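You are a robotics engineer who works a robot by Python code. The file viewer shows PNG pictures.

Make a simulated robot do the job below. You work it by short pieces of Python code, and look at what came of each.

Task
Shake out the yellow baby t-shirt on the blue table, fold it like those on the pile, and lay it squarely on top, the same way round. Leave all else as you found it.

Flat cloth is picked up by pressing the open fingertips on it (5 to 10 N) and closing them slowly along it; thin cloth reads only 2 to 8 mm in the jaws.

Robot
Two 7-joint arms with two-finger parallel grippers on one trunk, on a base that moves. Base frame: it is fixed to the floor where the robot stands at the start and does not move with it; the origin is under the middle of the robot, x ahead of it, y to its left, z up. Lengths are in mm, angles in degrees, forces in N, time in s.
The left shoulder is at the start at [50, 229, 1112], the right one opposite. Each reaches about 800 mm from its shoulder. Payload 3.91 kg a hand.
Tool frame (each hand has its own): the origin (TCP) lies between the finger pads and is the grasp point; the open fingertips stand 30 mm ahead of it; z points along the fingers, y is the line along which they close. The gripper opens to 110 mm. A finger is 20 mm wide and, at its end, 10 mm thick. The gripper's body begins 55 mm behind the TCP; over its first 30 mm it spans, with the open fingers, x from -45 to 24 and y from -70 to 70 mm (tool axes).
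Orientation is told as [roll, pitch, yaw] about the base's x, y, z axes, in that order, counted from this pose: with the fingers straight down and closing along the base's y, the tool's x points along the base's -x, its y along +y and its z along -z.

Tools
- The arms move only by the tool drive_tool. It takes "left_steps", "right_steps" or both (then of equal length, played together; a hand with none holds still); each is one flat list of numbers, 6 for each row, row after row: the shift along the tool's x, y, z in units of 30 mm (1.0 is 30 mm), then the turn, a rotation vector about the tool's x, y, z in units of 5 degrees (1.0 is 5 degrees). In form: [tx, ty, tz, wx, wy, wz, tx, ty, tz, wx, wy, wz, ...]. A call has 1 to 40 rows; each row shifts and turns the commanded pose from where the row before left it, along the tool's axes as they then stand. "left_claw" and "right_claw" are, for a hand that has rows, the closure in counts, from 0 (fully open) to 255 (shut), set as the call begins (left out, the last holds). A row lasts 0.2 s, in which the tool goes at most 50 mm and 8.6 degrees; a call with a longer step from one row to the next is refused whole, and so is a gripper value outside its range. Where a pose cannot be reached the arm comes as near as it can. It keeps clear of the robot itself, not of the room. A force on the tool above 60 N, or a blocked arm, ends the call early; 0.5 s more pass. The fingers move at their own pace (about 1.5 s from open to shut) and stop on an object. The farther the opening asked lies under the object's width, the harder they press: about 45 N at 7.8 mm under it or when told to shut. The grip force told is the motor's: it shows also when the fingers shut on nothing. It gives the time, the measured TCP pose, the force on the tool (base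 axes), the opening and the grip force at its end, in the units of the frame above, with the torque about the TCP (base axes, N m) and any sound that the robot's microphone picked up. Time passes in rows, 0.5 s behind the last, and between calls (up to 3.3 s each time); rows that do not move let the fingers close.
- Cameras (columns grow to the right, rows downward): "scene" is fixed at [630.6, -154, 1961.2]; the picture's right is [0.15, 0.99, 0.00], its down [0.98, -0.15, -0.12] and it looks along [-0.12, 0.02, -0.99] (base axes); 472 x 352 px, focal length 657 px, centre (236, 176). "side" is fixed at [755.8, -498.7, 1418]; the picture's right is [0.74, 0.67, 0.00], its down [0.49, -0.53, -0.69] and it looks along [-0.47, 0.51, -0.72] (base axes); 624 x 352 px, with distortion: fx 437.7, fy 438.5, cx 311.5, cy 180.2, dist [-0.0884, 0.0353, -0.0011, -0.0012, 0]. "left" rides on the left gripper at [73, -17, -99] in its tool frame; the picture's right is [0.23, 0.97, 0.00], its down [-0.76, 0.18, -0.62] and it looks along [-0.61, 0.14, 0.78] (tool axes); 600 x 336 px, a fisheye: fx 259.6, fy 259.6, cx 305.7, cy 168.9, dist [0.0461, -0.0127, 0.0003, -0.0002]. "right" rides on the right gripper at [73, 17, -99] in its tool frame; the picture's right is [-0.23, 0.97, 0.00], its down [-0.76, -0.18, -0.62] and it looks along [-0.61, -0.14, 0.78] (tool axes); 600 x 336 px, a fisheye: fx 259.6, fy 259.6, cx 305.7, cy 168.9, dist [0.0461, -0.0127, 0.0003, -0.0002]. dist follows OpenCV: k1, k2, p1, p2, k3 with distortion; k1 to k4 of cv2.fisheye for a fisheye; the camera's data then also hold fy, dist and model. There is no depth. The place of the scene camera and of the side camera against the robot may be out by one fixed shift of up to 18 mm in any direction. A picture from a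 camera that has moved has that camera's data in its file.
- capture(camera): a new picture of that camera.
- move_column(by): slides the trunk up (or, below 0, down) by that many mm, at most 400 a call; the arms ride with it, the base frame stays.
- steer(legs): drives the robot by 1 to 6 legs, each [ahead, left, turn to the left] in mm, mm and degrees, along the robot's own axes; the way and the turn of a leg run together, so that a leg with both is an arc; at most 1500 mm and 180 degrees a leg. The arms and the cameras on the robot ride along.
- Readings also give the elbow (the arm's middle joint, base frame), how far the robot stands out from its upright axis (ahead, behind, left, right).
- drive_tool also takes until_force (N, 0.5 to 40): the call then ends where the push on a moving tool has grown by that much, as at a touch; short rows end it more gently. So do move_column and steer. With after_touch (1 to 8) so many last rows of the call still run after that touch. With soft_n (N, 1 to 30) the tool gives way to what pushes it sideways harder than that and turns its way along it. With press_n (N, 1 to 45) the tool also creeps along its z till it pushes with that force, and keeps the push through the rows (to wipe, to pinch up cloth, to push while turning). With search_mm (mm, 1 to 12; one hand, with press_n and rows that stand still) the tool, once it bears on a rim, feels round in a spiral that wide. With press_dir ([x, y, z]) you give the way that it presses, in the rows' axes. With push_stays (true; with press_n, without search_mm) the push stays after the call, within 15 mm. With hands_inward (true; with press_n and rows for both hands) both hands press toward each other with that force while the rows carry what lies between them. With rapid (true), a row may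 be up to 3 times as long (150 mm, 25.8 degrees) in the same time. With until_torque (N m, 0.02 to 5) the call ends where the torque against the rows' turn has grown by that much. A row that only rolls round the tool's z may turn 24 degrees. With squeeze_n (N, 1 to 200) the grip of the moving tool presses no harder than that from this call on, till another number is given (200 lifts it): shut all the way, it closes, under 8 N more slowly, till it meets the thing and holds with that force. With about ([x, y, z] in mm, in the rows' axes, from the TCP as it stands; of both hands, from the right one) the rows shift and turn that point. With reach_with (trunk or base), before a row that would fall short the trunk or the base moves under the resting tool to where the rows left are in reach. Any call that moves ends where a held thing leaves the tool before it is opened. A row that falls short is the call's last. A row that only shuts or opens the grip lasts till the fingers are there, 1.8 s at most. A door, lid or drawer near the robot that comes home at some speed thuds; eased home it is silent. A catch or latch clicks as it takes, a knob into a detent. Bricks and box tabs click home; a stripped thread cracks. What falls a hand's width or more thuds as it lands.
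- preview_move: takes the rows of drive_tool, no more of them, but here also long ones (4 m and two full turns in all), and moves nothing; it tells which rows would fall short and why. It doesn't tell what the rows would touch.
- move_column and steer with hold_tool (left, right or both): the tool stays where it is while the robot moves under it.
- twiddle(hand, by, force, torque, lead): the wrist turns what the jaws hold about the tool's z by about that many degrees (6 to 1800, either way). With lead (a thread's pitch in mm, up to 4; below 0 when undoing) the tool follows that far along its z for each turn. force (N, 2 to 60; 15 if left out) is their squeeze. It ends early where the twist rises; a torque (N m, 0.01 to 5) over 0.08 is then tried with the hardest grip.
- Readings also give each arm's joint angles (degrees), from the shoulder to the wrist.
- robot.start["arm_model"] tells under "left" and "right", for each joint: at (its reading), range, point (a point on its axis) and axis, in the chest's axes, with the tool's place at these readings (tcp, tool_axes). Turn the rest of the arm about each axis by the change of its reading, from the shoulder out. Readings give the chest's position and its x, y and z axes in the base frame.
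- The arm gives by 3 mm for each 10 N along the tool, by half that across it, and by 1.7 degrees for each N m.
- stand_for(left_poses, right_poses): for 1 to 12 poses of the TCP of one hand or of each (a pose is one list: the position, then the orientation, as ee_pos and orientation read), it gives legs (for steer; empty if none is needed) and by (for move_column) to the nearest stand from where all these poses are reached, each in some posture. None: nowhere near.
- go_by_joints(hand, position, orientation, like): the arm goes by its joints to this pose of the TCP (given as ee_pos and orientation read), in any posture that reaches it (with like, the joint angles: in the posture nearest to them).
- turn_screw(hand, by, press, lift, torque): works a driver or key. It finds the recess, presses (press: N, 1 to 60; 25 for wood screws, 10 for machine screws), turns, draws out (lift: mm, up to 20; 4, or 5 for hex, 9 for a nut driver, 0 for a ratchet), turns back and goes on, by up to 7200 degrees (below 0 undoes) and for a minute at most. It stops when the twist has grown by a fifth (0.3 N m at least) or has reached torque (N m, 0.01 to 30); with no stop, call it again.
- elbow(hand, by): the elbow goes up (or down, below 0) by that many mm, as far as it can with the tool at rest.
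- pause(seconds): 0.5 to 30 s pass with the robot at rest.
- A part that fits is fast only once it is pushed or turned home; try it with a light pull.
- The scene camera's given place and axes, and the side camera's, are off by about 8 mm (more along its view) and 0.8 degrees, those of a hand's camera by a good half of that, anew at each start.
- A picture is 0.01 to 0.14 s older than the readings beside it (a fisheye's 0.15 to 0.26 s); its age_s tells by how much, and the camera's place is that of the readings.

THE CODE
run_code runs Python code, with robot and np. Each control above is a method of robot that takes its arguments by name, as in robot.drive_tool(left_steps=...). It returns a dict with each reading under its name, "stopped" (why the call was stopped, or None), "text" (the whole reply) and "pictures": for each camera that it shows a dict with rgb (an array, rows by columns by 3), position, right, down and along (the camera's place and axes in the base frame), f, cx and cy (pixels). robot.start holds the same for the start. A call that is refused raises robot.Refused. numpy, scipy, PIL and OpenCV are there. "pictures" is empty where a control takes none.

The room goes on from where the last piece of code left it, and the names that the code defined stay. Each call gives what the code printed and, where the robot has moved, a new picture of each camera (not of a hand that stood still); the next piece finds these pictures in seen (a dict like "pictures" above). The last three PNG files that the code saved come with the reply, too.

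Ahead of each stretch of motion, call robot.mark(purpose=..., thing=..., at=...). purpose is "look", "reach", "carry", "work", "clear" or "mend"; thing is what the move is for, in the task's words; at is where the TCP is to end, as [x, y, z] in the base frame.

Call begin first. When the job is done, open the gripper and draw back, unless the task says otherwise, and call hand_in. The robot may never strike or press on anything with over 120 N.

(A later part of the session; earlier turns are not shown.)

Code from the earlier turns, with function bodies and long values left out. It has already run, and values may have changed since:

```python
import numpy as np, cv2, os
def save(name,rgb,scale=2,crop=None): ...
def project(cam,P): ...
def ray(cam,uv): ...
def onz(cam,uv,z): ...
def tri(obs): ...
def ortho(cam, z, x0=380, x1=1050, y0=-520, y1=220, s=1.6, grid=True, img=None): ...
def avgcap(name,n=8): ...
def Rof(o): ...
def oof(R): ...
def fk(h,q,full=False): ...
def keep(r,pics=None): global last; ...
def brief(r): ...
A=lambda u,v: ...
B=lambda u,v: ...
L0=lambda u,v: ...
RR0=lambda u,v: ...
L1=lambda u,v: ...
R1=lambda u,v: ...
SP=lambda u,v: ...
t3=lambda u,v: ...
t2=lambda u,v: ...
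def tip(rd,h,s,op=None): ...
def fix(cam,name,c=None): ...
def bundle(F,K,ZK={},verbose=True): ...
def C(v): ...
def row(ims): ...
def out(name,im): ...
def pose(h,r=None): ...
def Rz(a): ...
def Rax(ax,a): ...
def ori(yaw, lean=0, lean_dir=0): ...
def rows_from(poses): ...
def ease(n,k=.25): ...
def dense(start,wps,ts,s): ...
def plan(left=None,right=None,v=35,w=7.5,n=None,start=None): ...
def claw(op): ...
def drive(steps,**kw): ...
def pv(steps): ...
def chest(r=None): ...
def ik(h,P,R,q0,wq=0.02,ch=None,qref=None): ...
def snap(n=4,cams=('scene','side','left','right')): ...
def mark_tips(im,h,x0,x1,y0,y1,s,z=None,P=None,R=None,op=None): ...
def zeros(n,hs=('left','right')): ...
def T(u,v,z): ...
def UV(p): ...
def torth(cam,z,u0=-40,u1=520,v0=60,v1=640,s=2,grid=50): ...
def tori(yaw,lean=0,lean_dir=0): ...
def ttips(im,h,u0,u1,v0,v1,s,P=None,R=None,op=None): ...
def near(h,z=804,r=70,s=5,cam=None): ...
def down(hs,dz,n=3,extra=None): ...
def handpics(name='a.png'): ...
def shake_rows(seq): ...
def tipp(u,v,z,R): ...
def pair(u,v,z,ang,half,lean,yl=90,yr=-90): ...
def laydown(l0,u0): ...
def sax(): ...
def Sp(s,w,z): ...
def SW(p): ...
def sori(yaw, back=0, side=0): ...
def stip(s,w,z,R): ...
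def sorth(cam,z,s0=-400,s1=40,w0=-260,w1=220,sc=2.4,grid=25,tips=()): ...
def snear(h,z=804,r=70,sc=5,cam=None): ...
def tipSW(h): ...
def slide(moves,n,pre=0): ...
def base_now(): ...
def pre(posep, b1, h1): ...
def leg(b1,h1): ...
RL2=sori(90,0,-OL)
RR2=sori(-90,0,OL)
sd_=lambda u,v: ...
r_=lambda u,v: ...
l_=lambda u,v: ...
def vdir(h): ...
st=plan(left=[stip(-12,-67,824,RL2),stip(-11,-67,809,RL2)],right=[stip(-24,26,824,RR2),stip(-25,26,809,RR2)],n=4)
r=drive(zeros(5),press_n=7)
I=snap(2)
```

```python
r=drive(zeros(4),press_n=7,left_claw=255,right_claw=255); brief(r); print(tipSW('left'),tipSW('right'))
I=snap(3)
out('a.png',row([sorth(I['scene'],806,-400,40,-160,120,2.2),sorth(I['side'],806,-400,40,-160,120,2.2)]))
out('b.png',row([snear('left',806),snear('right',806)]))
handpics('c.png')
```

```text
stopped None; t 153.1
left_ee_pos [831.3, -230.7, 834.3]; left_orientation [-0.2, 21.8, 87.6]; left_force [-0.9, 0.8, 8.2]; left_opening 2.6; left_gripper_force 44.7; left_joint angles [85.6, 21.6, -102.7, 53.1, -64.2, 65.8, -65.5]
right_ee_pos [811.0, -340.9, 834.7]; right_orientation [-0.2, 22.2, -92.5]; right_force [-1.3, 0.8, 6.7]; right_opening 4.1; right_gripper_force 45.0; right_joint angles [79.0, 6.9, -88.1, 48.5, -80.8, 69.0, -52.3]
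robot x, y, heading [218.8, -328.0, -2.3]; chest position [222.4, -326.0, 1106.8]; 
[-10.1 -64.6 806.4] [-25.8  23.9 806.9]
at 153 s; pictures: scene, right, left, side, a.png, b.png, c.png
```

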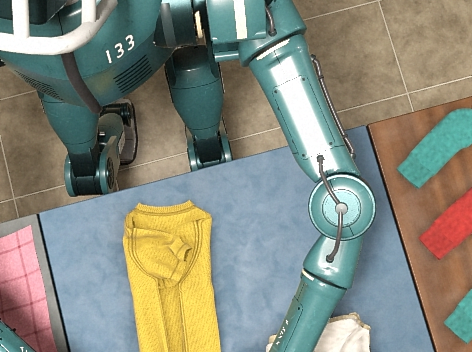

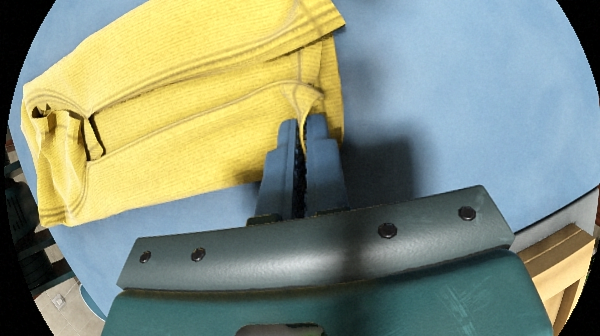

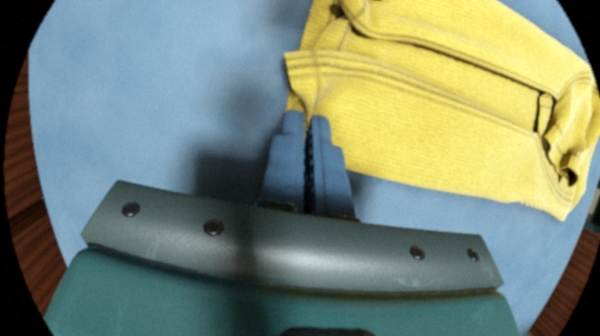

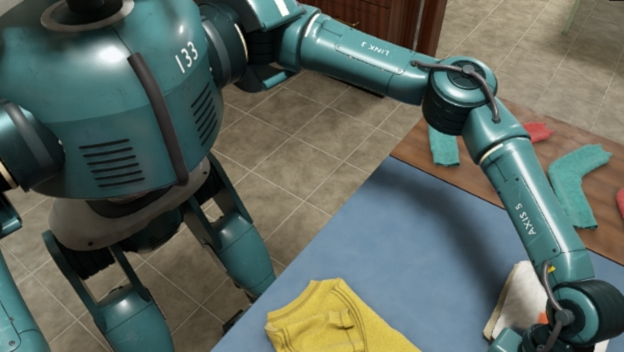

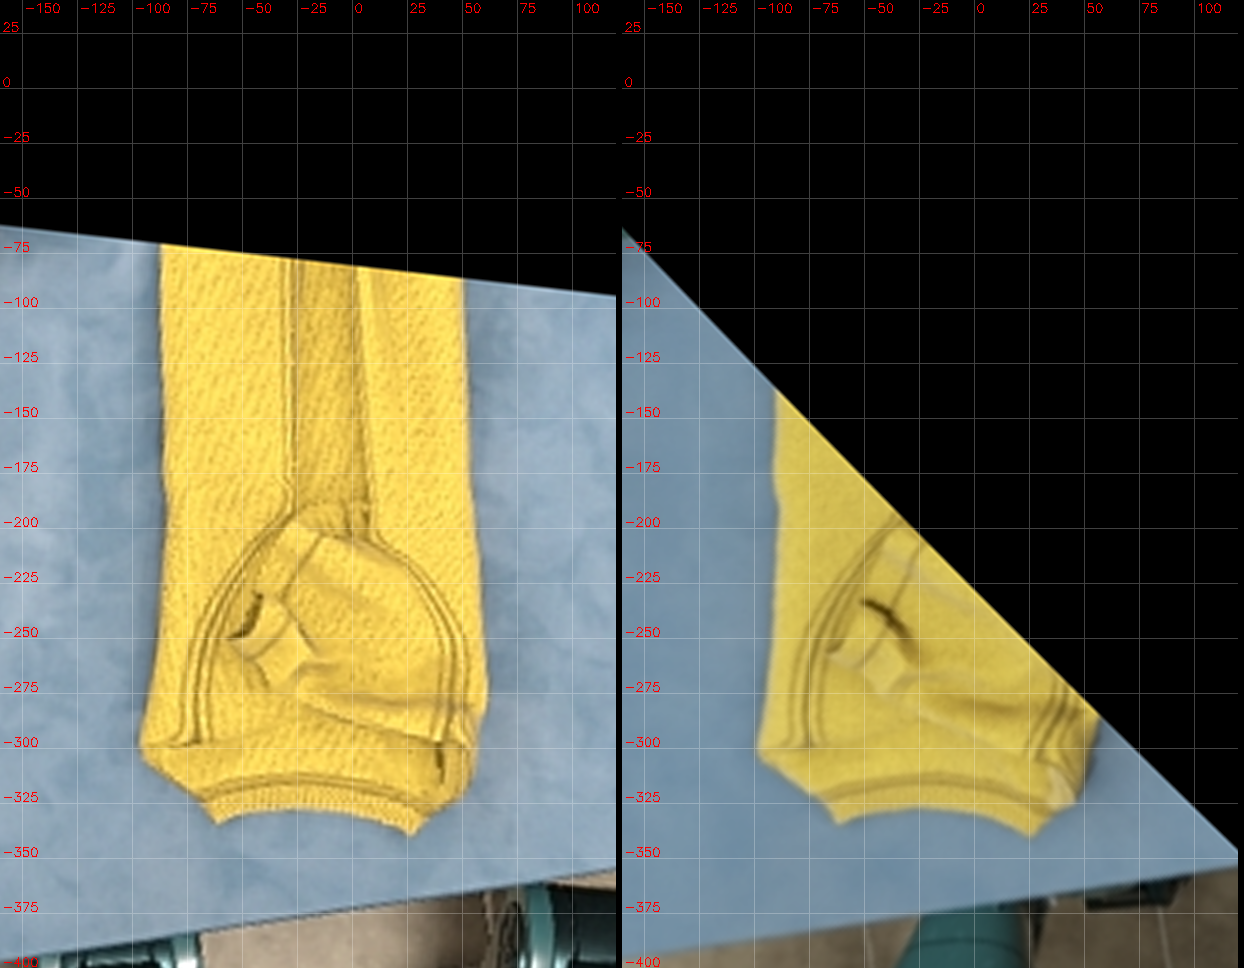

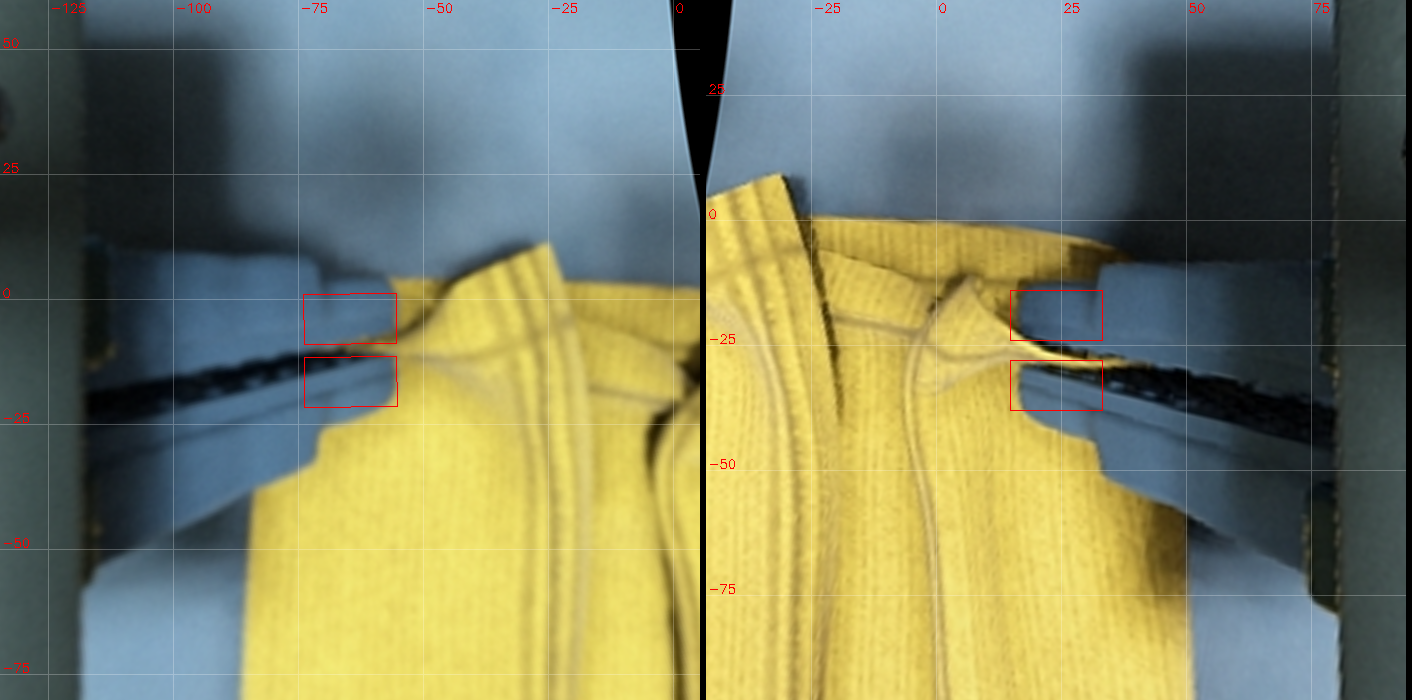

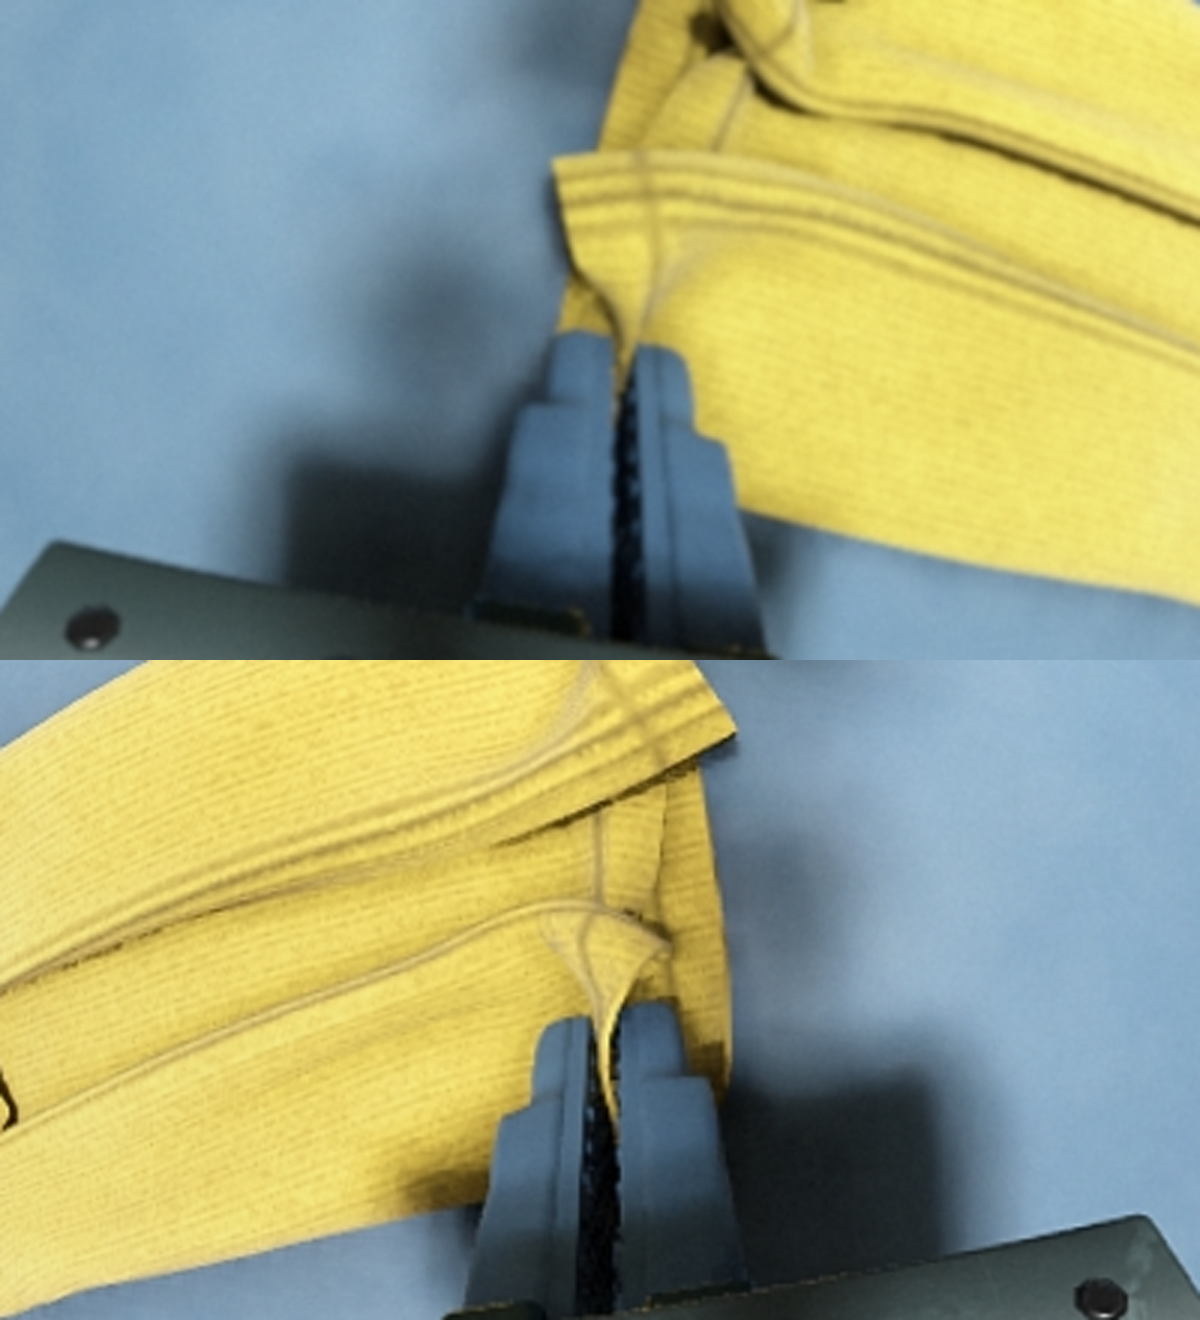

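```python
robot.mark(purpose='work',thing='fold the yellow baby t-shirt in half',at=[float(x) for x in stip(-295,-67,815,RL2)[0]])
st=plan(left=[stip(-14,-66,825,RL2),stip(-32,-66,858,RL2)],right=[stip(-29,25,825,RR2),stip(-45,25,858,RR2)],n=5)
r=drive(st); brief(r); print(tipSW('left'),tipSW('right'))
I=snap(3)
out('a.png',row([sorth(I['scene'],806,-400,40,-160,120,2.2),sorth(I['side'],806,-400,40,-160,120,2.2)]))
handpics('c.png')
```

```text
stopped None; t 154.6
left_ee_pos [809.6, -228.1, 881.3]; left_orientation [0.1, 21.6, 87.7]; left_force [0.1, -0.5, 0.2]; left_opening 2.6; left_gripper_force 45.0; left_joint angles [91.5, 27.5, -102.6, 65.4, -65.2, 67.4, -58.1]
right_ee_pos [791.4, -340.8, 881.6]; right_orientation [0.2, 22.1, -92.4]; right_force [0.2, 0.7, -0.5]; right_opening 4.1; right_gripper_force 44.9; right_joint angles [83.4, 12.3, -87.7, 61.2, -81.1, 71.2, -43.8]
robot x, y, heading [218.8, -328.0, -2.3]; chest position [223.8, -326.3, 1106.6]; 
[-32.  -66.4 853.4] [-45.2  24.7 853.8]
at 155 s; pictures: scene, right, left, side, a.png, c.png
```

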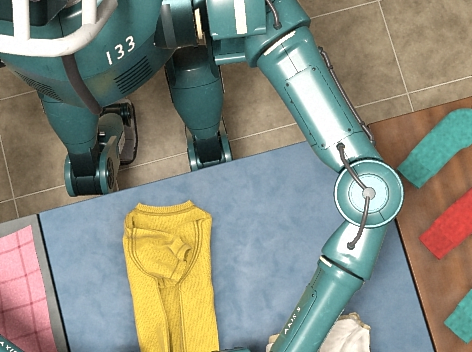

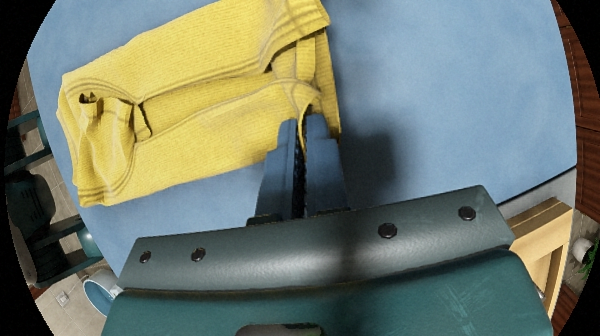

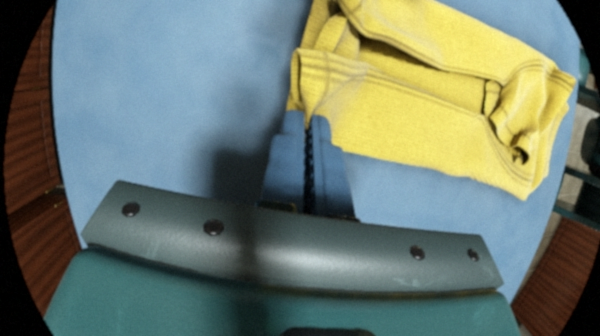

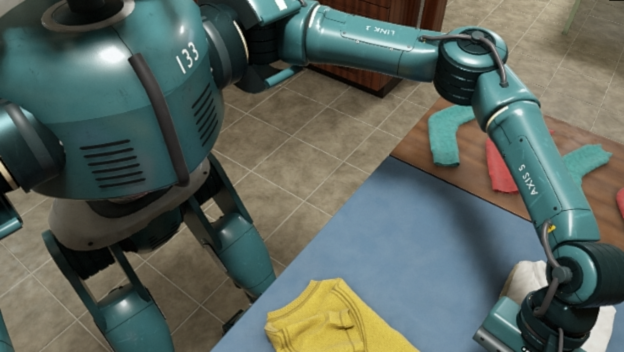

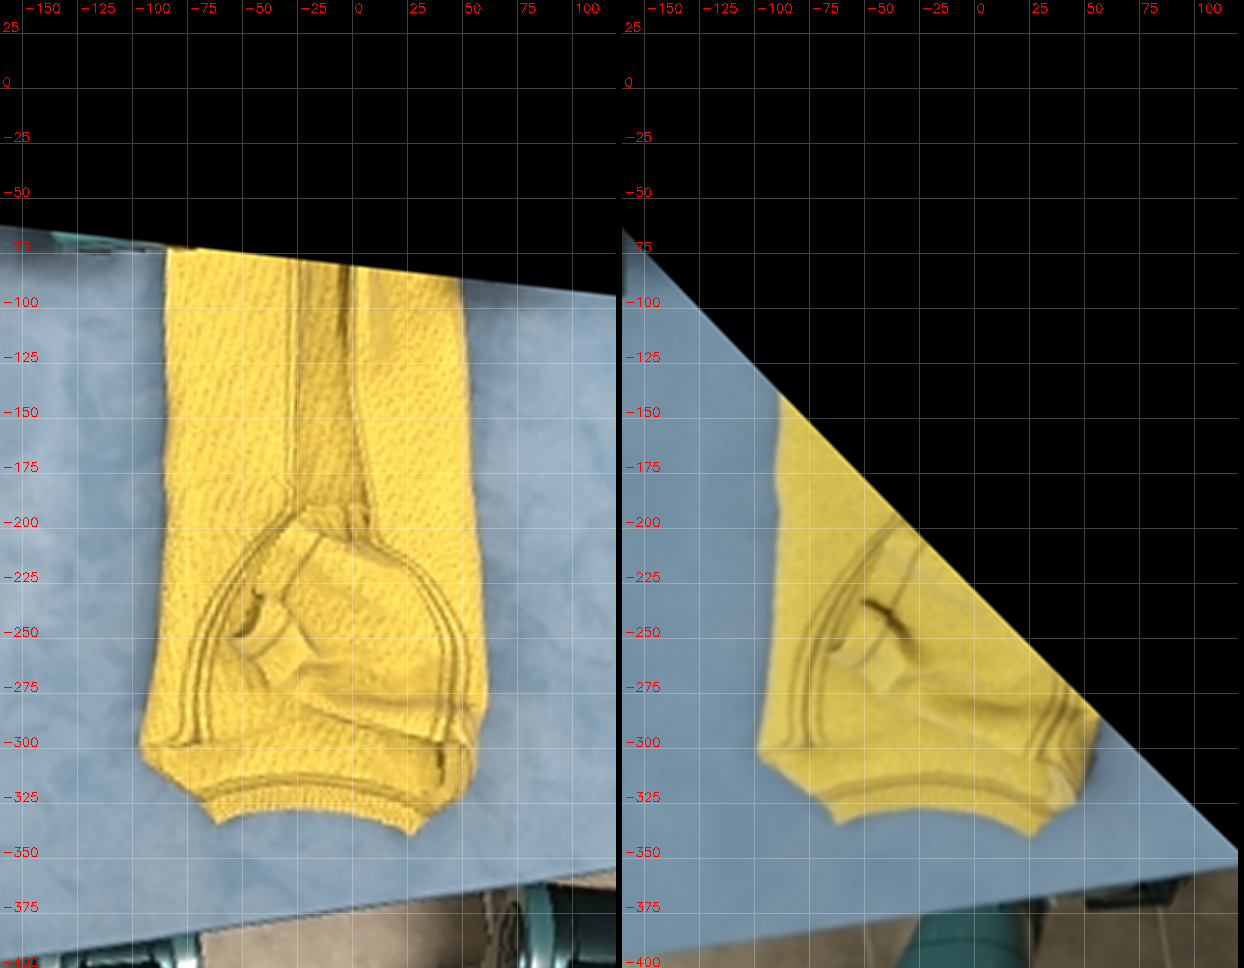

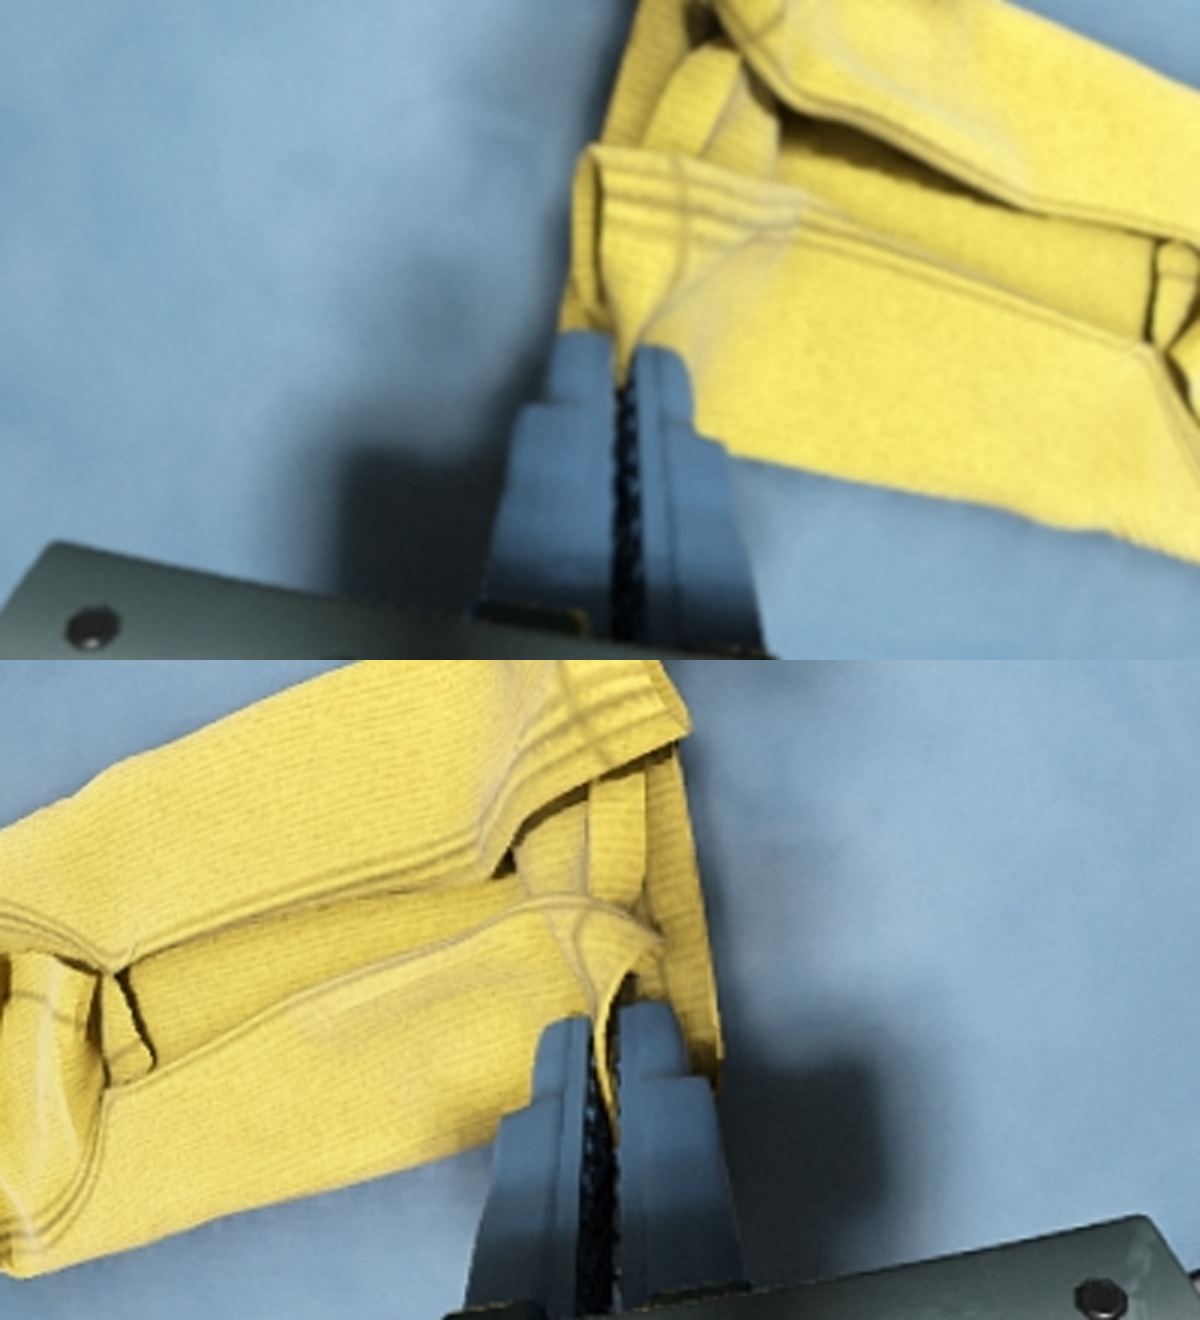

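```python
def foldpath(bk):
    P=[(-85,900,.15,-12),(-160,922,.45,-9),(-230,895,.8,-5),(-275,850,1,-3),(-292,826,1,-2)]
    L=[stip(s,-68-3*f,z,sori(90,bk*f,-22)) for s,z,f,d in P]
    Rr=[stip(s+d,25+3*f,z,sori(-90,bk*f,22)) for s,z,f,d in P]
    return L,Rr
for bk in (0,15,25,35,45):
    L,Rr=foldpath(bk); st=plan(left=L,right=Rr,v=28)
    print(bk,len(st['left_steps'])//6); pv(st)
    for h,X in(('left',L),('right',Rr)):
        q=last[h+'_joint angles']
        for p,R in X: q,e,el=ik(h,p,R,q)
        print('  ',h,np.round(q),round(e,1),np.round(UV(el)))
```

```text
0 14
14 rows: every row is in reach
   left [  95.   56. -113.  132.  -95.   53.  -16.] 0.0 [  62.  -32. 1115.]
   right [  80.   29.  -96.  123. -105.   64.    6.] 0.0 [  17.  811. 1058.]
15 14
14 rows: every row is in reach
   left [  90.   59. -112.  143. -125.   55.    6.] 0.0 [  50.  -43. 1098.]
   right [  78.   27.  -99.  133. -129.   71.   24.] 0.0 [  21.  802. 1046.]
25 15
15 rows: left hand would fall short: row 12, 13, 14 (row 12: joint 4 at its end (1 is at the shoulder); short by 10.0 mm and 1.0 degrees; the last pose is in reach with the trunk moved by 50.0 mm; with reach_with the robot looks for a place from which the rows are in reach)
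   left [  78.   59. -104.  143. -136.   60.    9.] 21.1 [  46.  -43. 1065.]
   right [  76.   24. -102.  136. -144.   80.   33.] 0.0 [  27.  786. 1031.]
35 15
15 rows: left hand would fall short: row 11, 12, 13, 14, 15 (row 11: joint 4 at its end (1 is at the shoulder); short by 14.0 mm and 2.0 degrees; the last pose is in reach with the trunk moved by 100.0 mm; with reach_with the robot looks for a place from which the rows are in reach)
   left [  43.   56.  -75.  143. -153.   71.    1.] 39.2 [  6. -41. 973.]
   right [  73.   19. -107.  138. -158.   90.   40.] 0.0 [  34.  762. 1016.]
45 15
15 rows: left hand would fall short: row 10, 11, 12, 13, 14, 15 (row 10: joint 4 at its end (1 is at the shoulder); short by 9.0 mm and 2.0 degrees; the last pose is in reach with the trunk moved by 50.0 mm; with reach_with the robot looks for a place from which the rows are in reach)
   left [ 102.    9. -146.  143. -163.   87.   78.] 48.4 [ 143.  191. 1156.]
   right [  82.    8. -120.  137. -163.   98.   57.] 0.0 [  63.  709. 1054.]
at 155 s; pictures: scene, side
```

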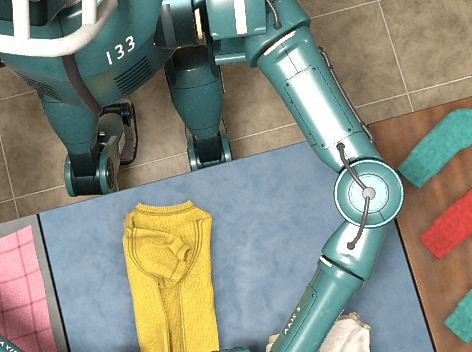

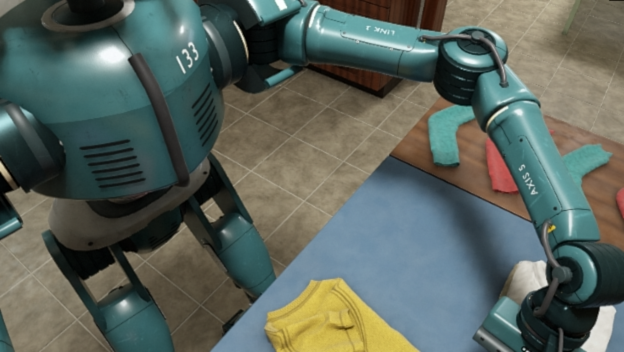

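```python
L,Rr=foldpath(12); st=plan(left=L[:4],right=Rr[:4],v=26)
r=drive(st); brief(r); print(tipSW('left'),tipSW('right'))
I=snap(3)
out('a.png',row([sorth(I['scene'],810,-400,-60,-160,120,2.4),sorth(I['side'],810,-400,-60,-160,120,2.4)]))
handpics('c.png')
```

```text
stopped None; t 157.7
left_ee_pos [560.3, -212.5, 877.5]; left_orientation [-12.0, 22.1, 87.2]; left_force [0.0, -0.8, 0.4]; left_opening 2.6; left_gripper_force 45.1; left_joint angles [100.0, 57.4, -115.1, 139.0, -110.0, 52.0, -1.6]
right_ee_pos [552.6, -332.7, 877.2]; right_orientation [11.9, 21.8, -92.6]; right_force [-0.1, 1.0, -0.4]; right_opening 3.7; right_gripper_force 45.5; right_joint angles [85.5, 28.1, -98.3, 129.3, -117.3, 66.6, 18.9]
robot x, y, heading [218.8, -328.0, -2.3]; chest position [223.7, -326.3, 1106.9]; 
[-275.6  -71.1  850.3] [-278.    27.4  849.9]
at 158 s; pictures: scene, right, left, side, a.png, c.png
```

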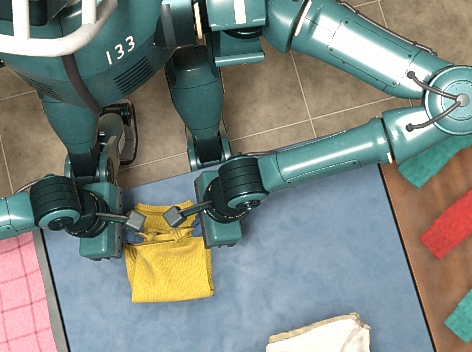

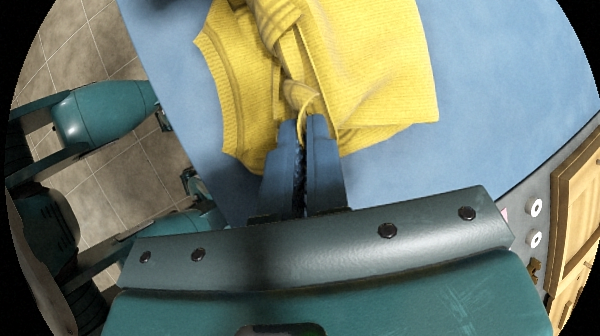

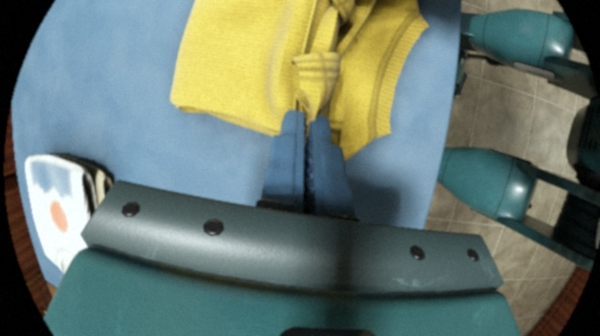

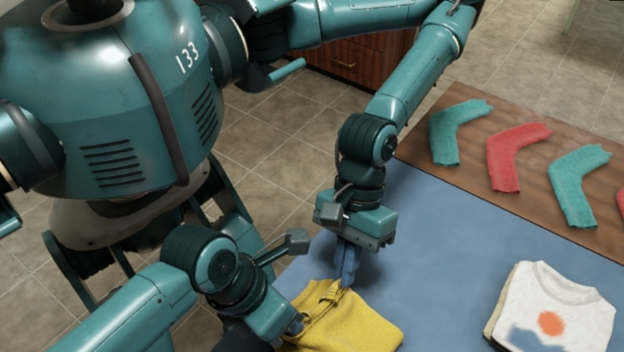

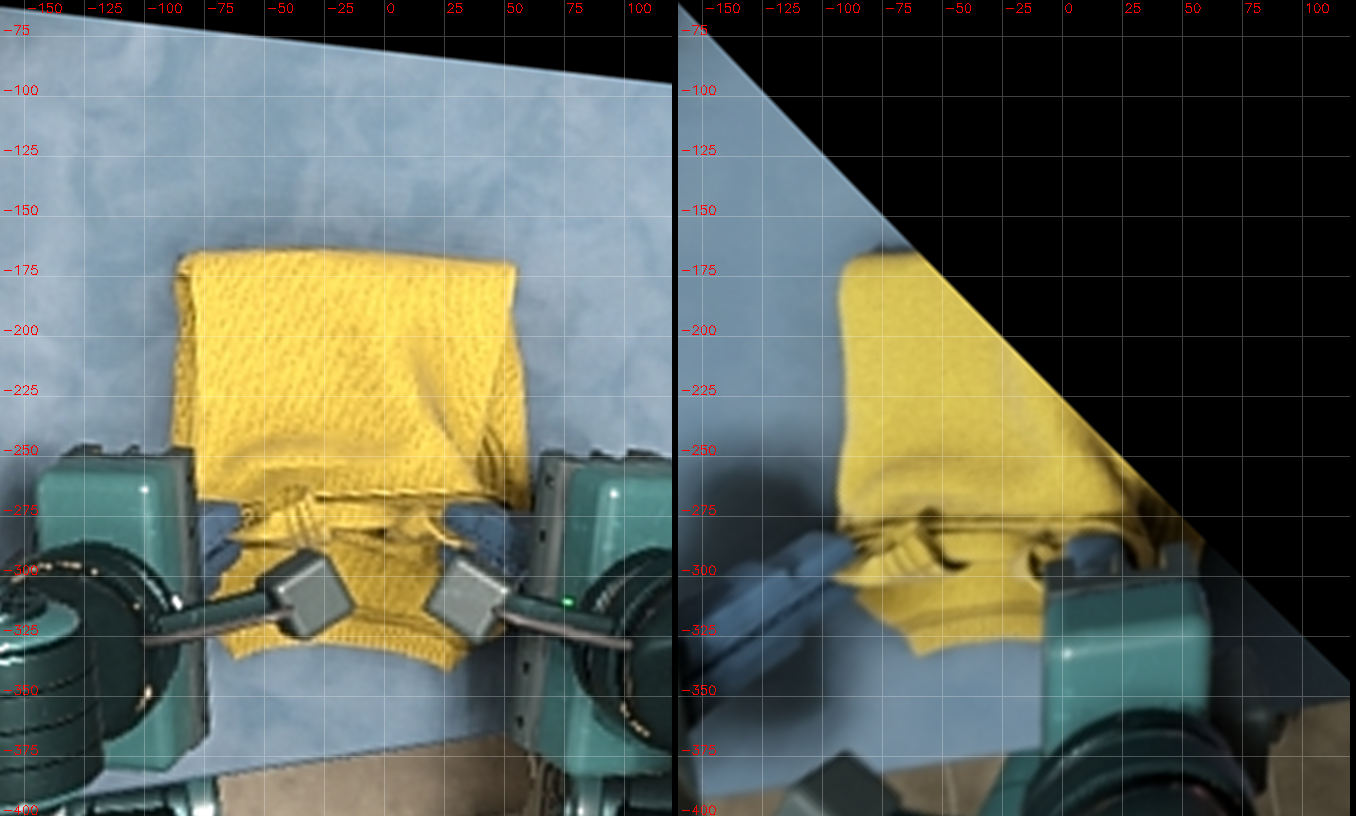

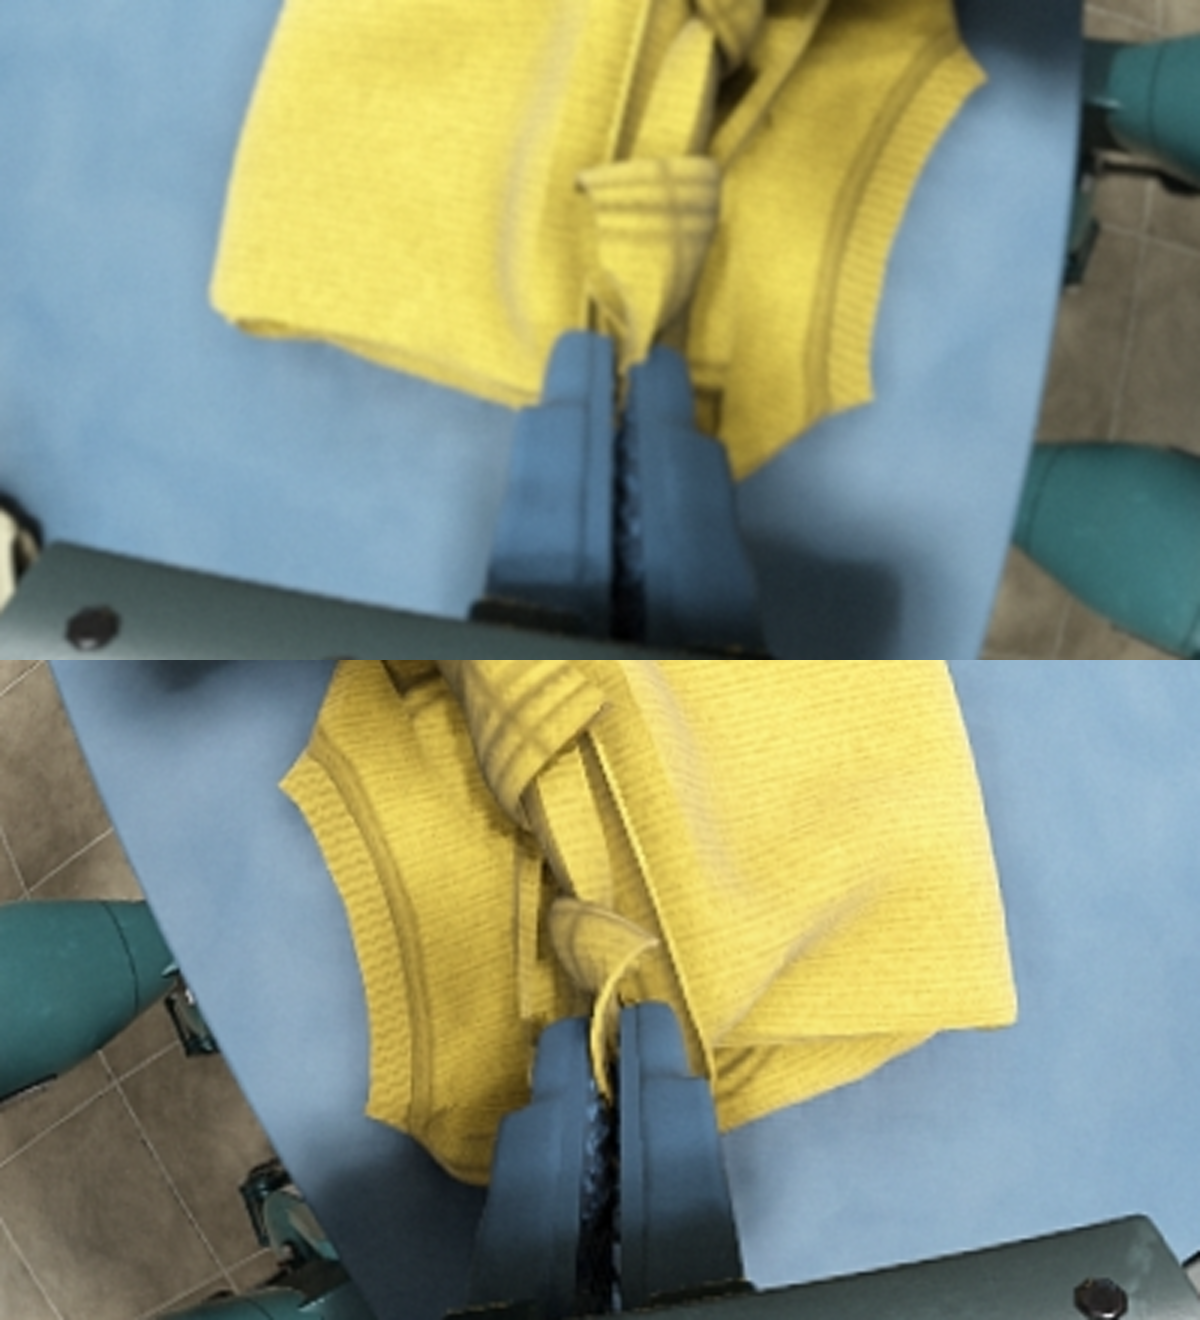

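```python
RLb,RRb=sori(90,12,-22),sori(-90,12,22)
st=plan(left=[stip(-280,-71,835,RLb),stip(-283,-71,819,RLb)],right=[stip(-283,28,835,RRb),stip(-286,28,821,RRb)],n=4)
pv(st)
r=drive(st); brief(r); print(tipSW('left'),tipSW('right'))
I=snap(3)
out('a.png',row([sorth(I['scene'],815,-380,-130,-140,100,2.8),sorth(I['side'],815,-380,-130,-140,100,2.8)]))
out('b.png',row([snear('left',818),snear('right',818)]))
handpics('c.png')
```

```text
4 rows: every row is in reach
stopped None; t 158.9
left_ee_pos [553.6, -212.6, 846.6]; left_orientation [-12.0, 22.2, 87.6]; left_force [-0.1, -1.0, 1.8]; left_opening 2.6; left_gripper_force 44.7; left_joint angles [94.4, 56.8, -116.9, 138.5, -118.6, 50.4, 1.9]
right_ee_pos [545.2, -333.3, 848.7]; right_orientation [11.9, 21.9, -92.6]; right_force [-0.2, 1.5, 0.6]; right_opening 4.1; right_gripper_force 45.5; right_joint angles [81.6, 27.9, -101.1, 129.2, -123.4, 65.6, 20.4]
robot x, y, heading [218.8, -328.0, -2.3]; chest position [223.6, -326.4, 1106.9]; 
[-282.2  -70.7  819.4] [-285.4   28.3  821.5]
at 159 s; pictures: scene, right, left, side, a.png, b.png, c.png
```

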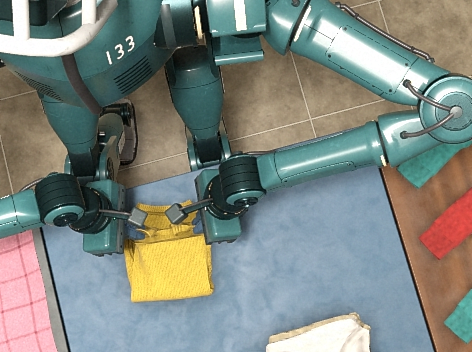

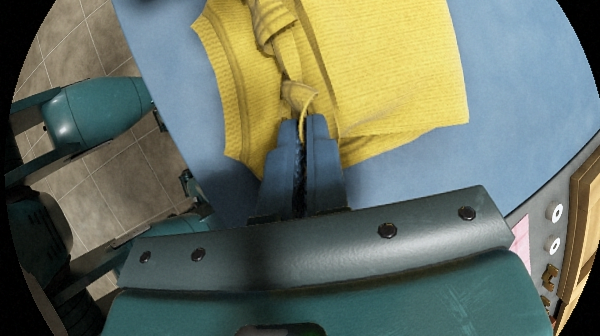

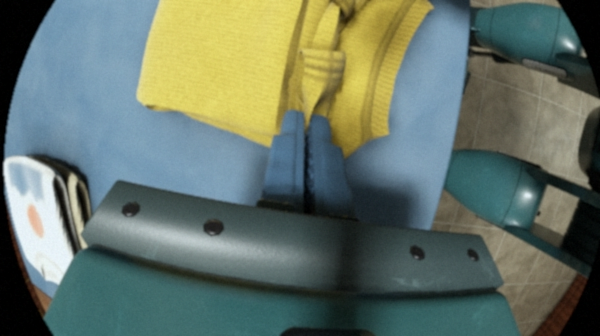

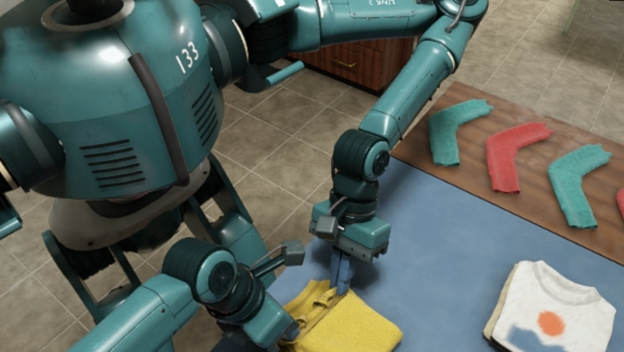

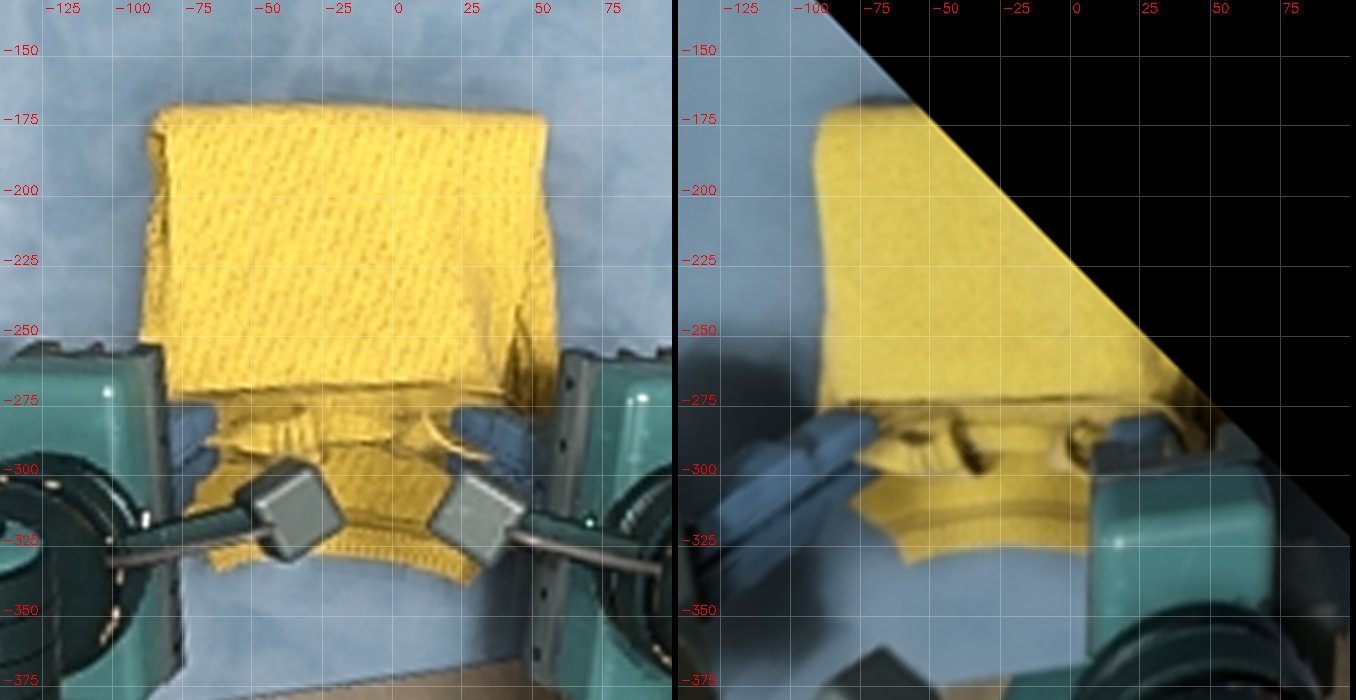

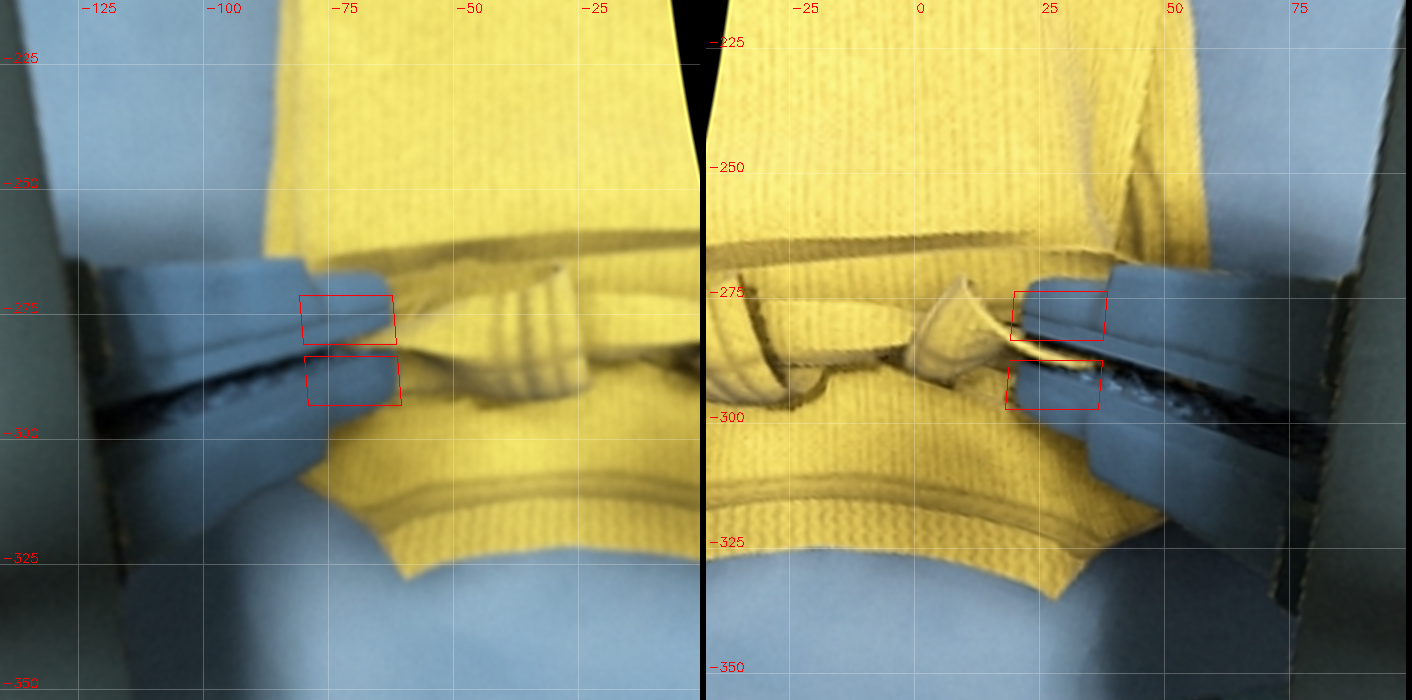

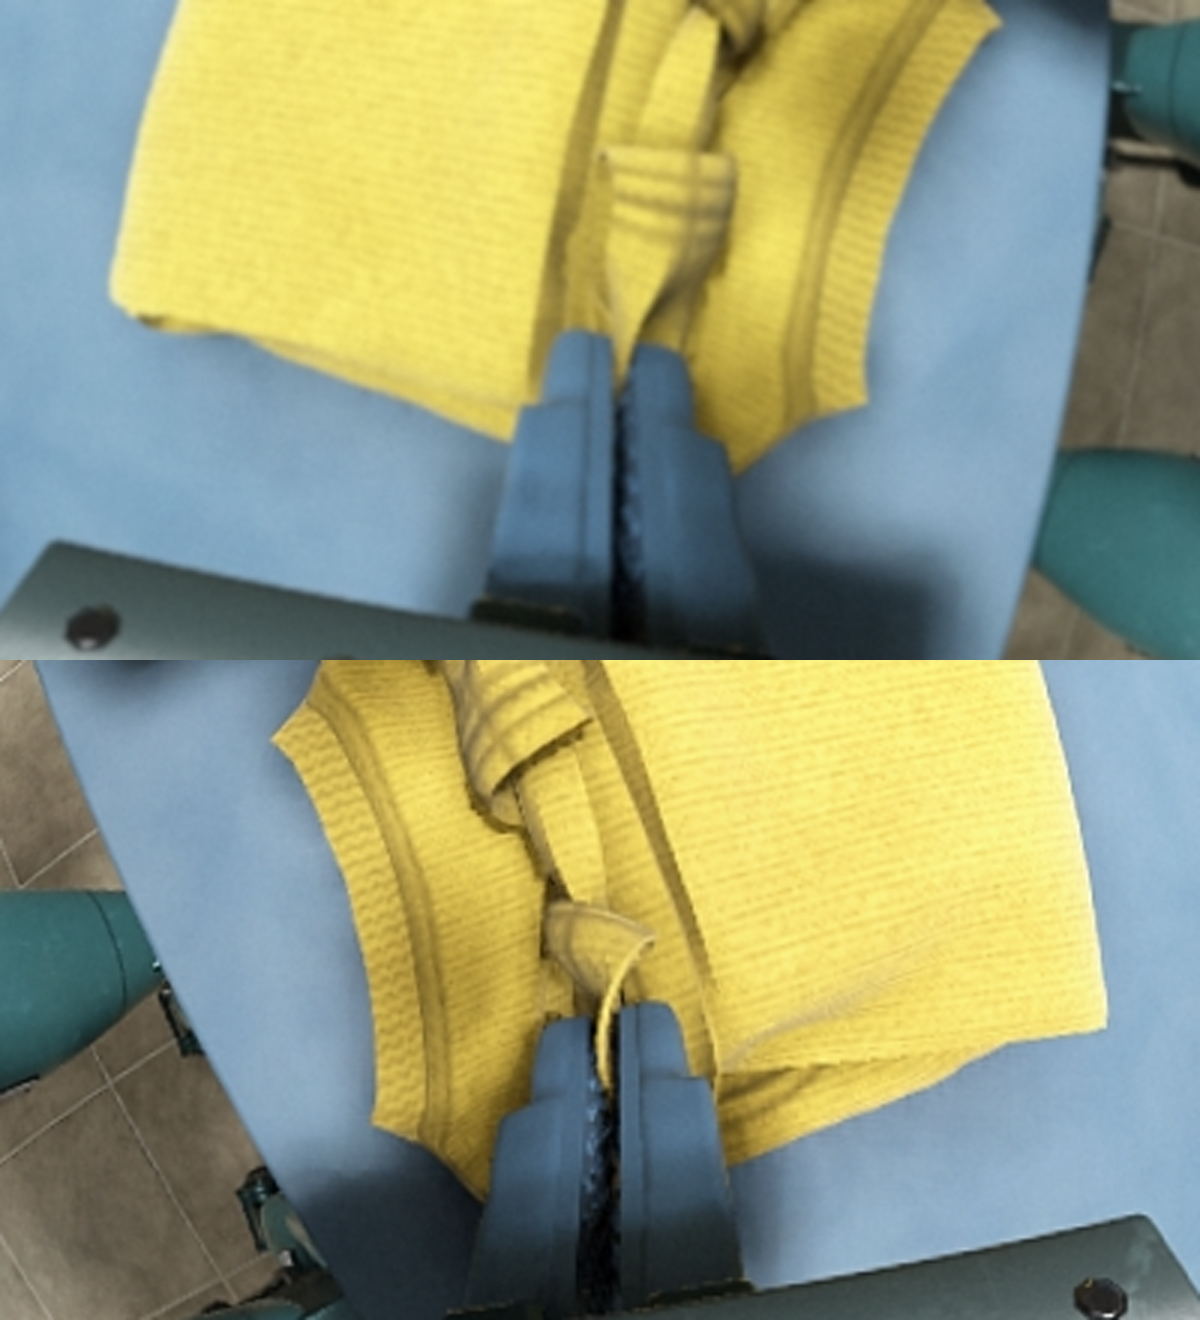

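```python
st=plan(left=[stip(-283,-69,828,RL2)],right=[stip(-285,27,829,RR2)],n=4)
r=drive(st,left_claw=claw(54),right_claw=claw(54)); brief(r); print(tipSW('left'),tipSW('right'))
I=snap(3)
out('a.png',row([sorth(I['scene'],815,-380,-130,-140,100,2.8),sorth(I['side'],815,-380,-130,-140,100,2.8)]))
out('b.png',row([snear('left',818),snear('right',818)]))
handpics('c.png')
```

```text
stopped None; t 160.2
left_ee_pos [558.8, -213.6, 855.3]; left_orientation [-0.2, 21.7, 87.7]; left_force [0.1, -0.2, 0.3]; left_opening 54.4; left_gripper_force 0.1; left_joint angles [99.1, 54.0, -116.6, 130.7, -92.7, 50.9, -15.9]
right_ee_pos [552.0, -332.3, 856.1]; right_orientation [0.0, 22.1, -92.5]; right_force [-0.2, 0.3, -0.1]; right_opening 53.6; right_gripper_force 0.1; right_joint angles [84.2, 29.0, -99.0, 121.9, -102.4, 60.7, 4.8]
robot x, y, heading [218.8, -328.0, -2.3]; chest position [223.4, -326.4, 1105.3]; 
[-283.1  -69.9  827.4] [-284.8   26.6  828.3]
at 160 s; pictures: scene, right, left, side, a.png, b.png, c.png
```

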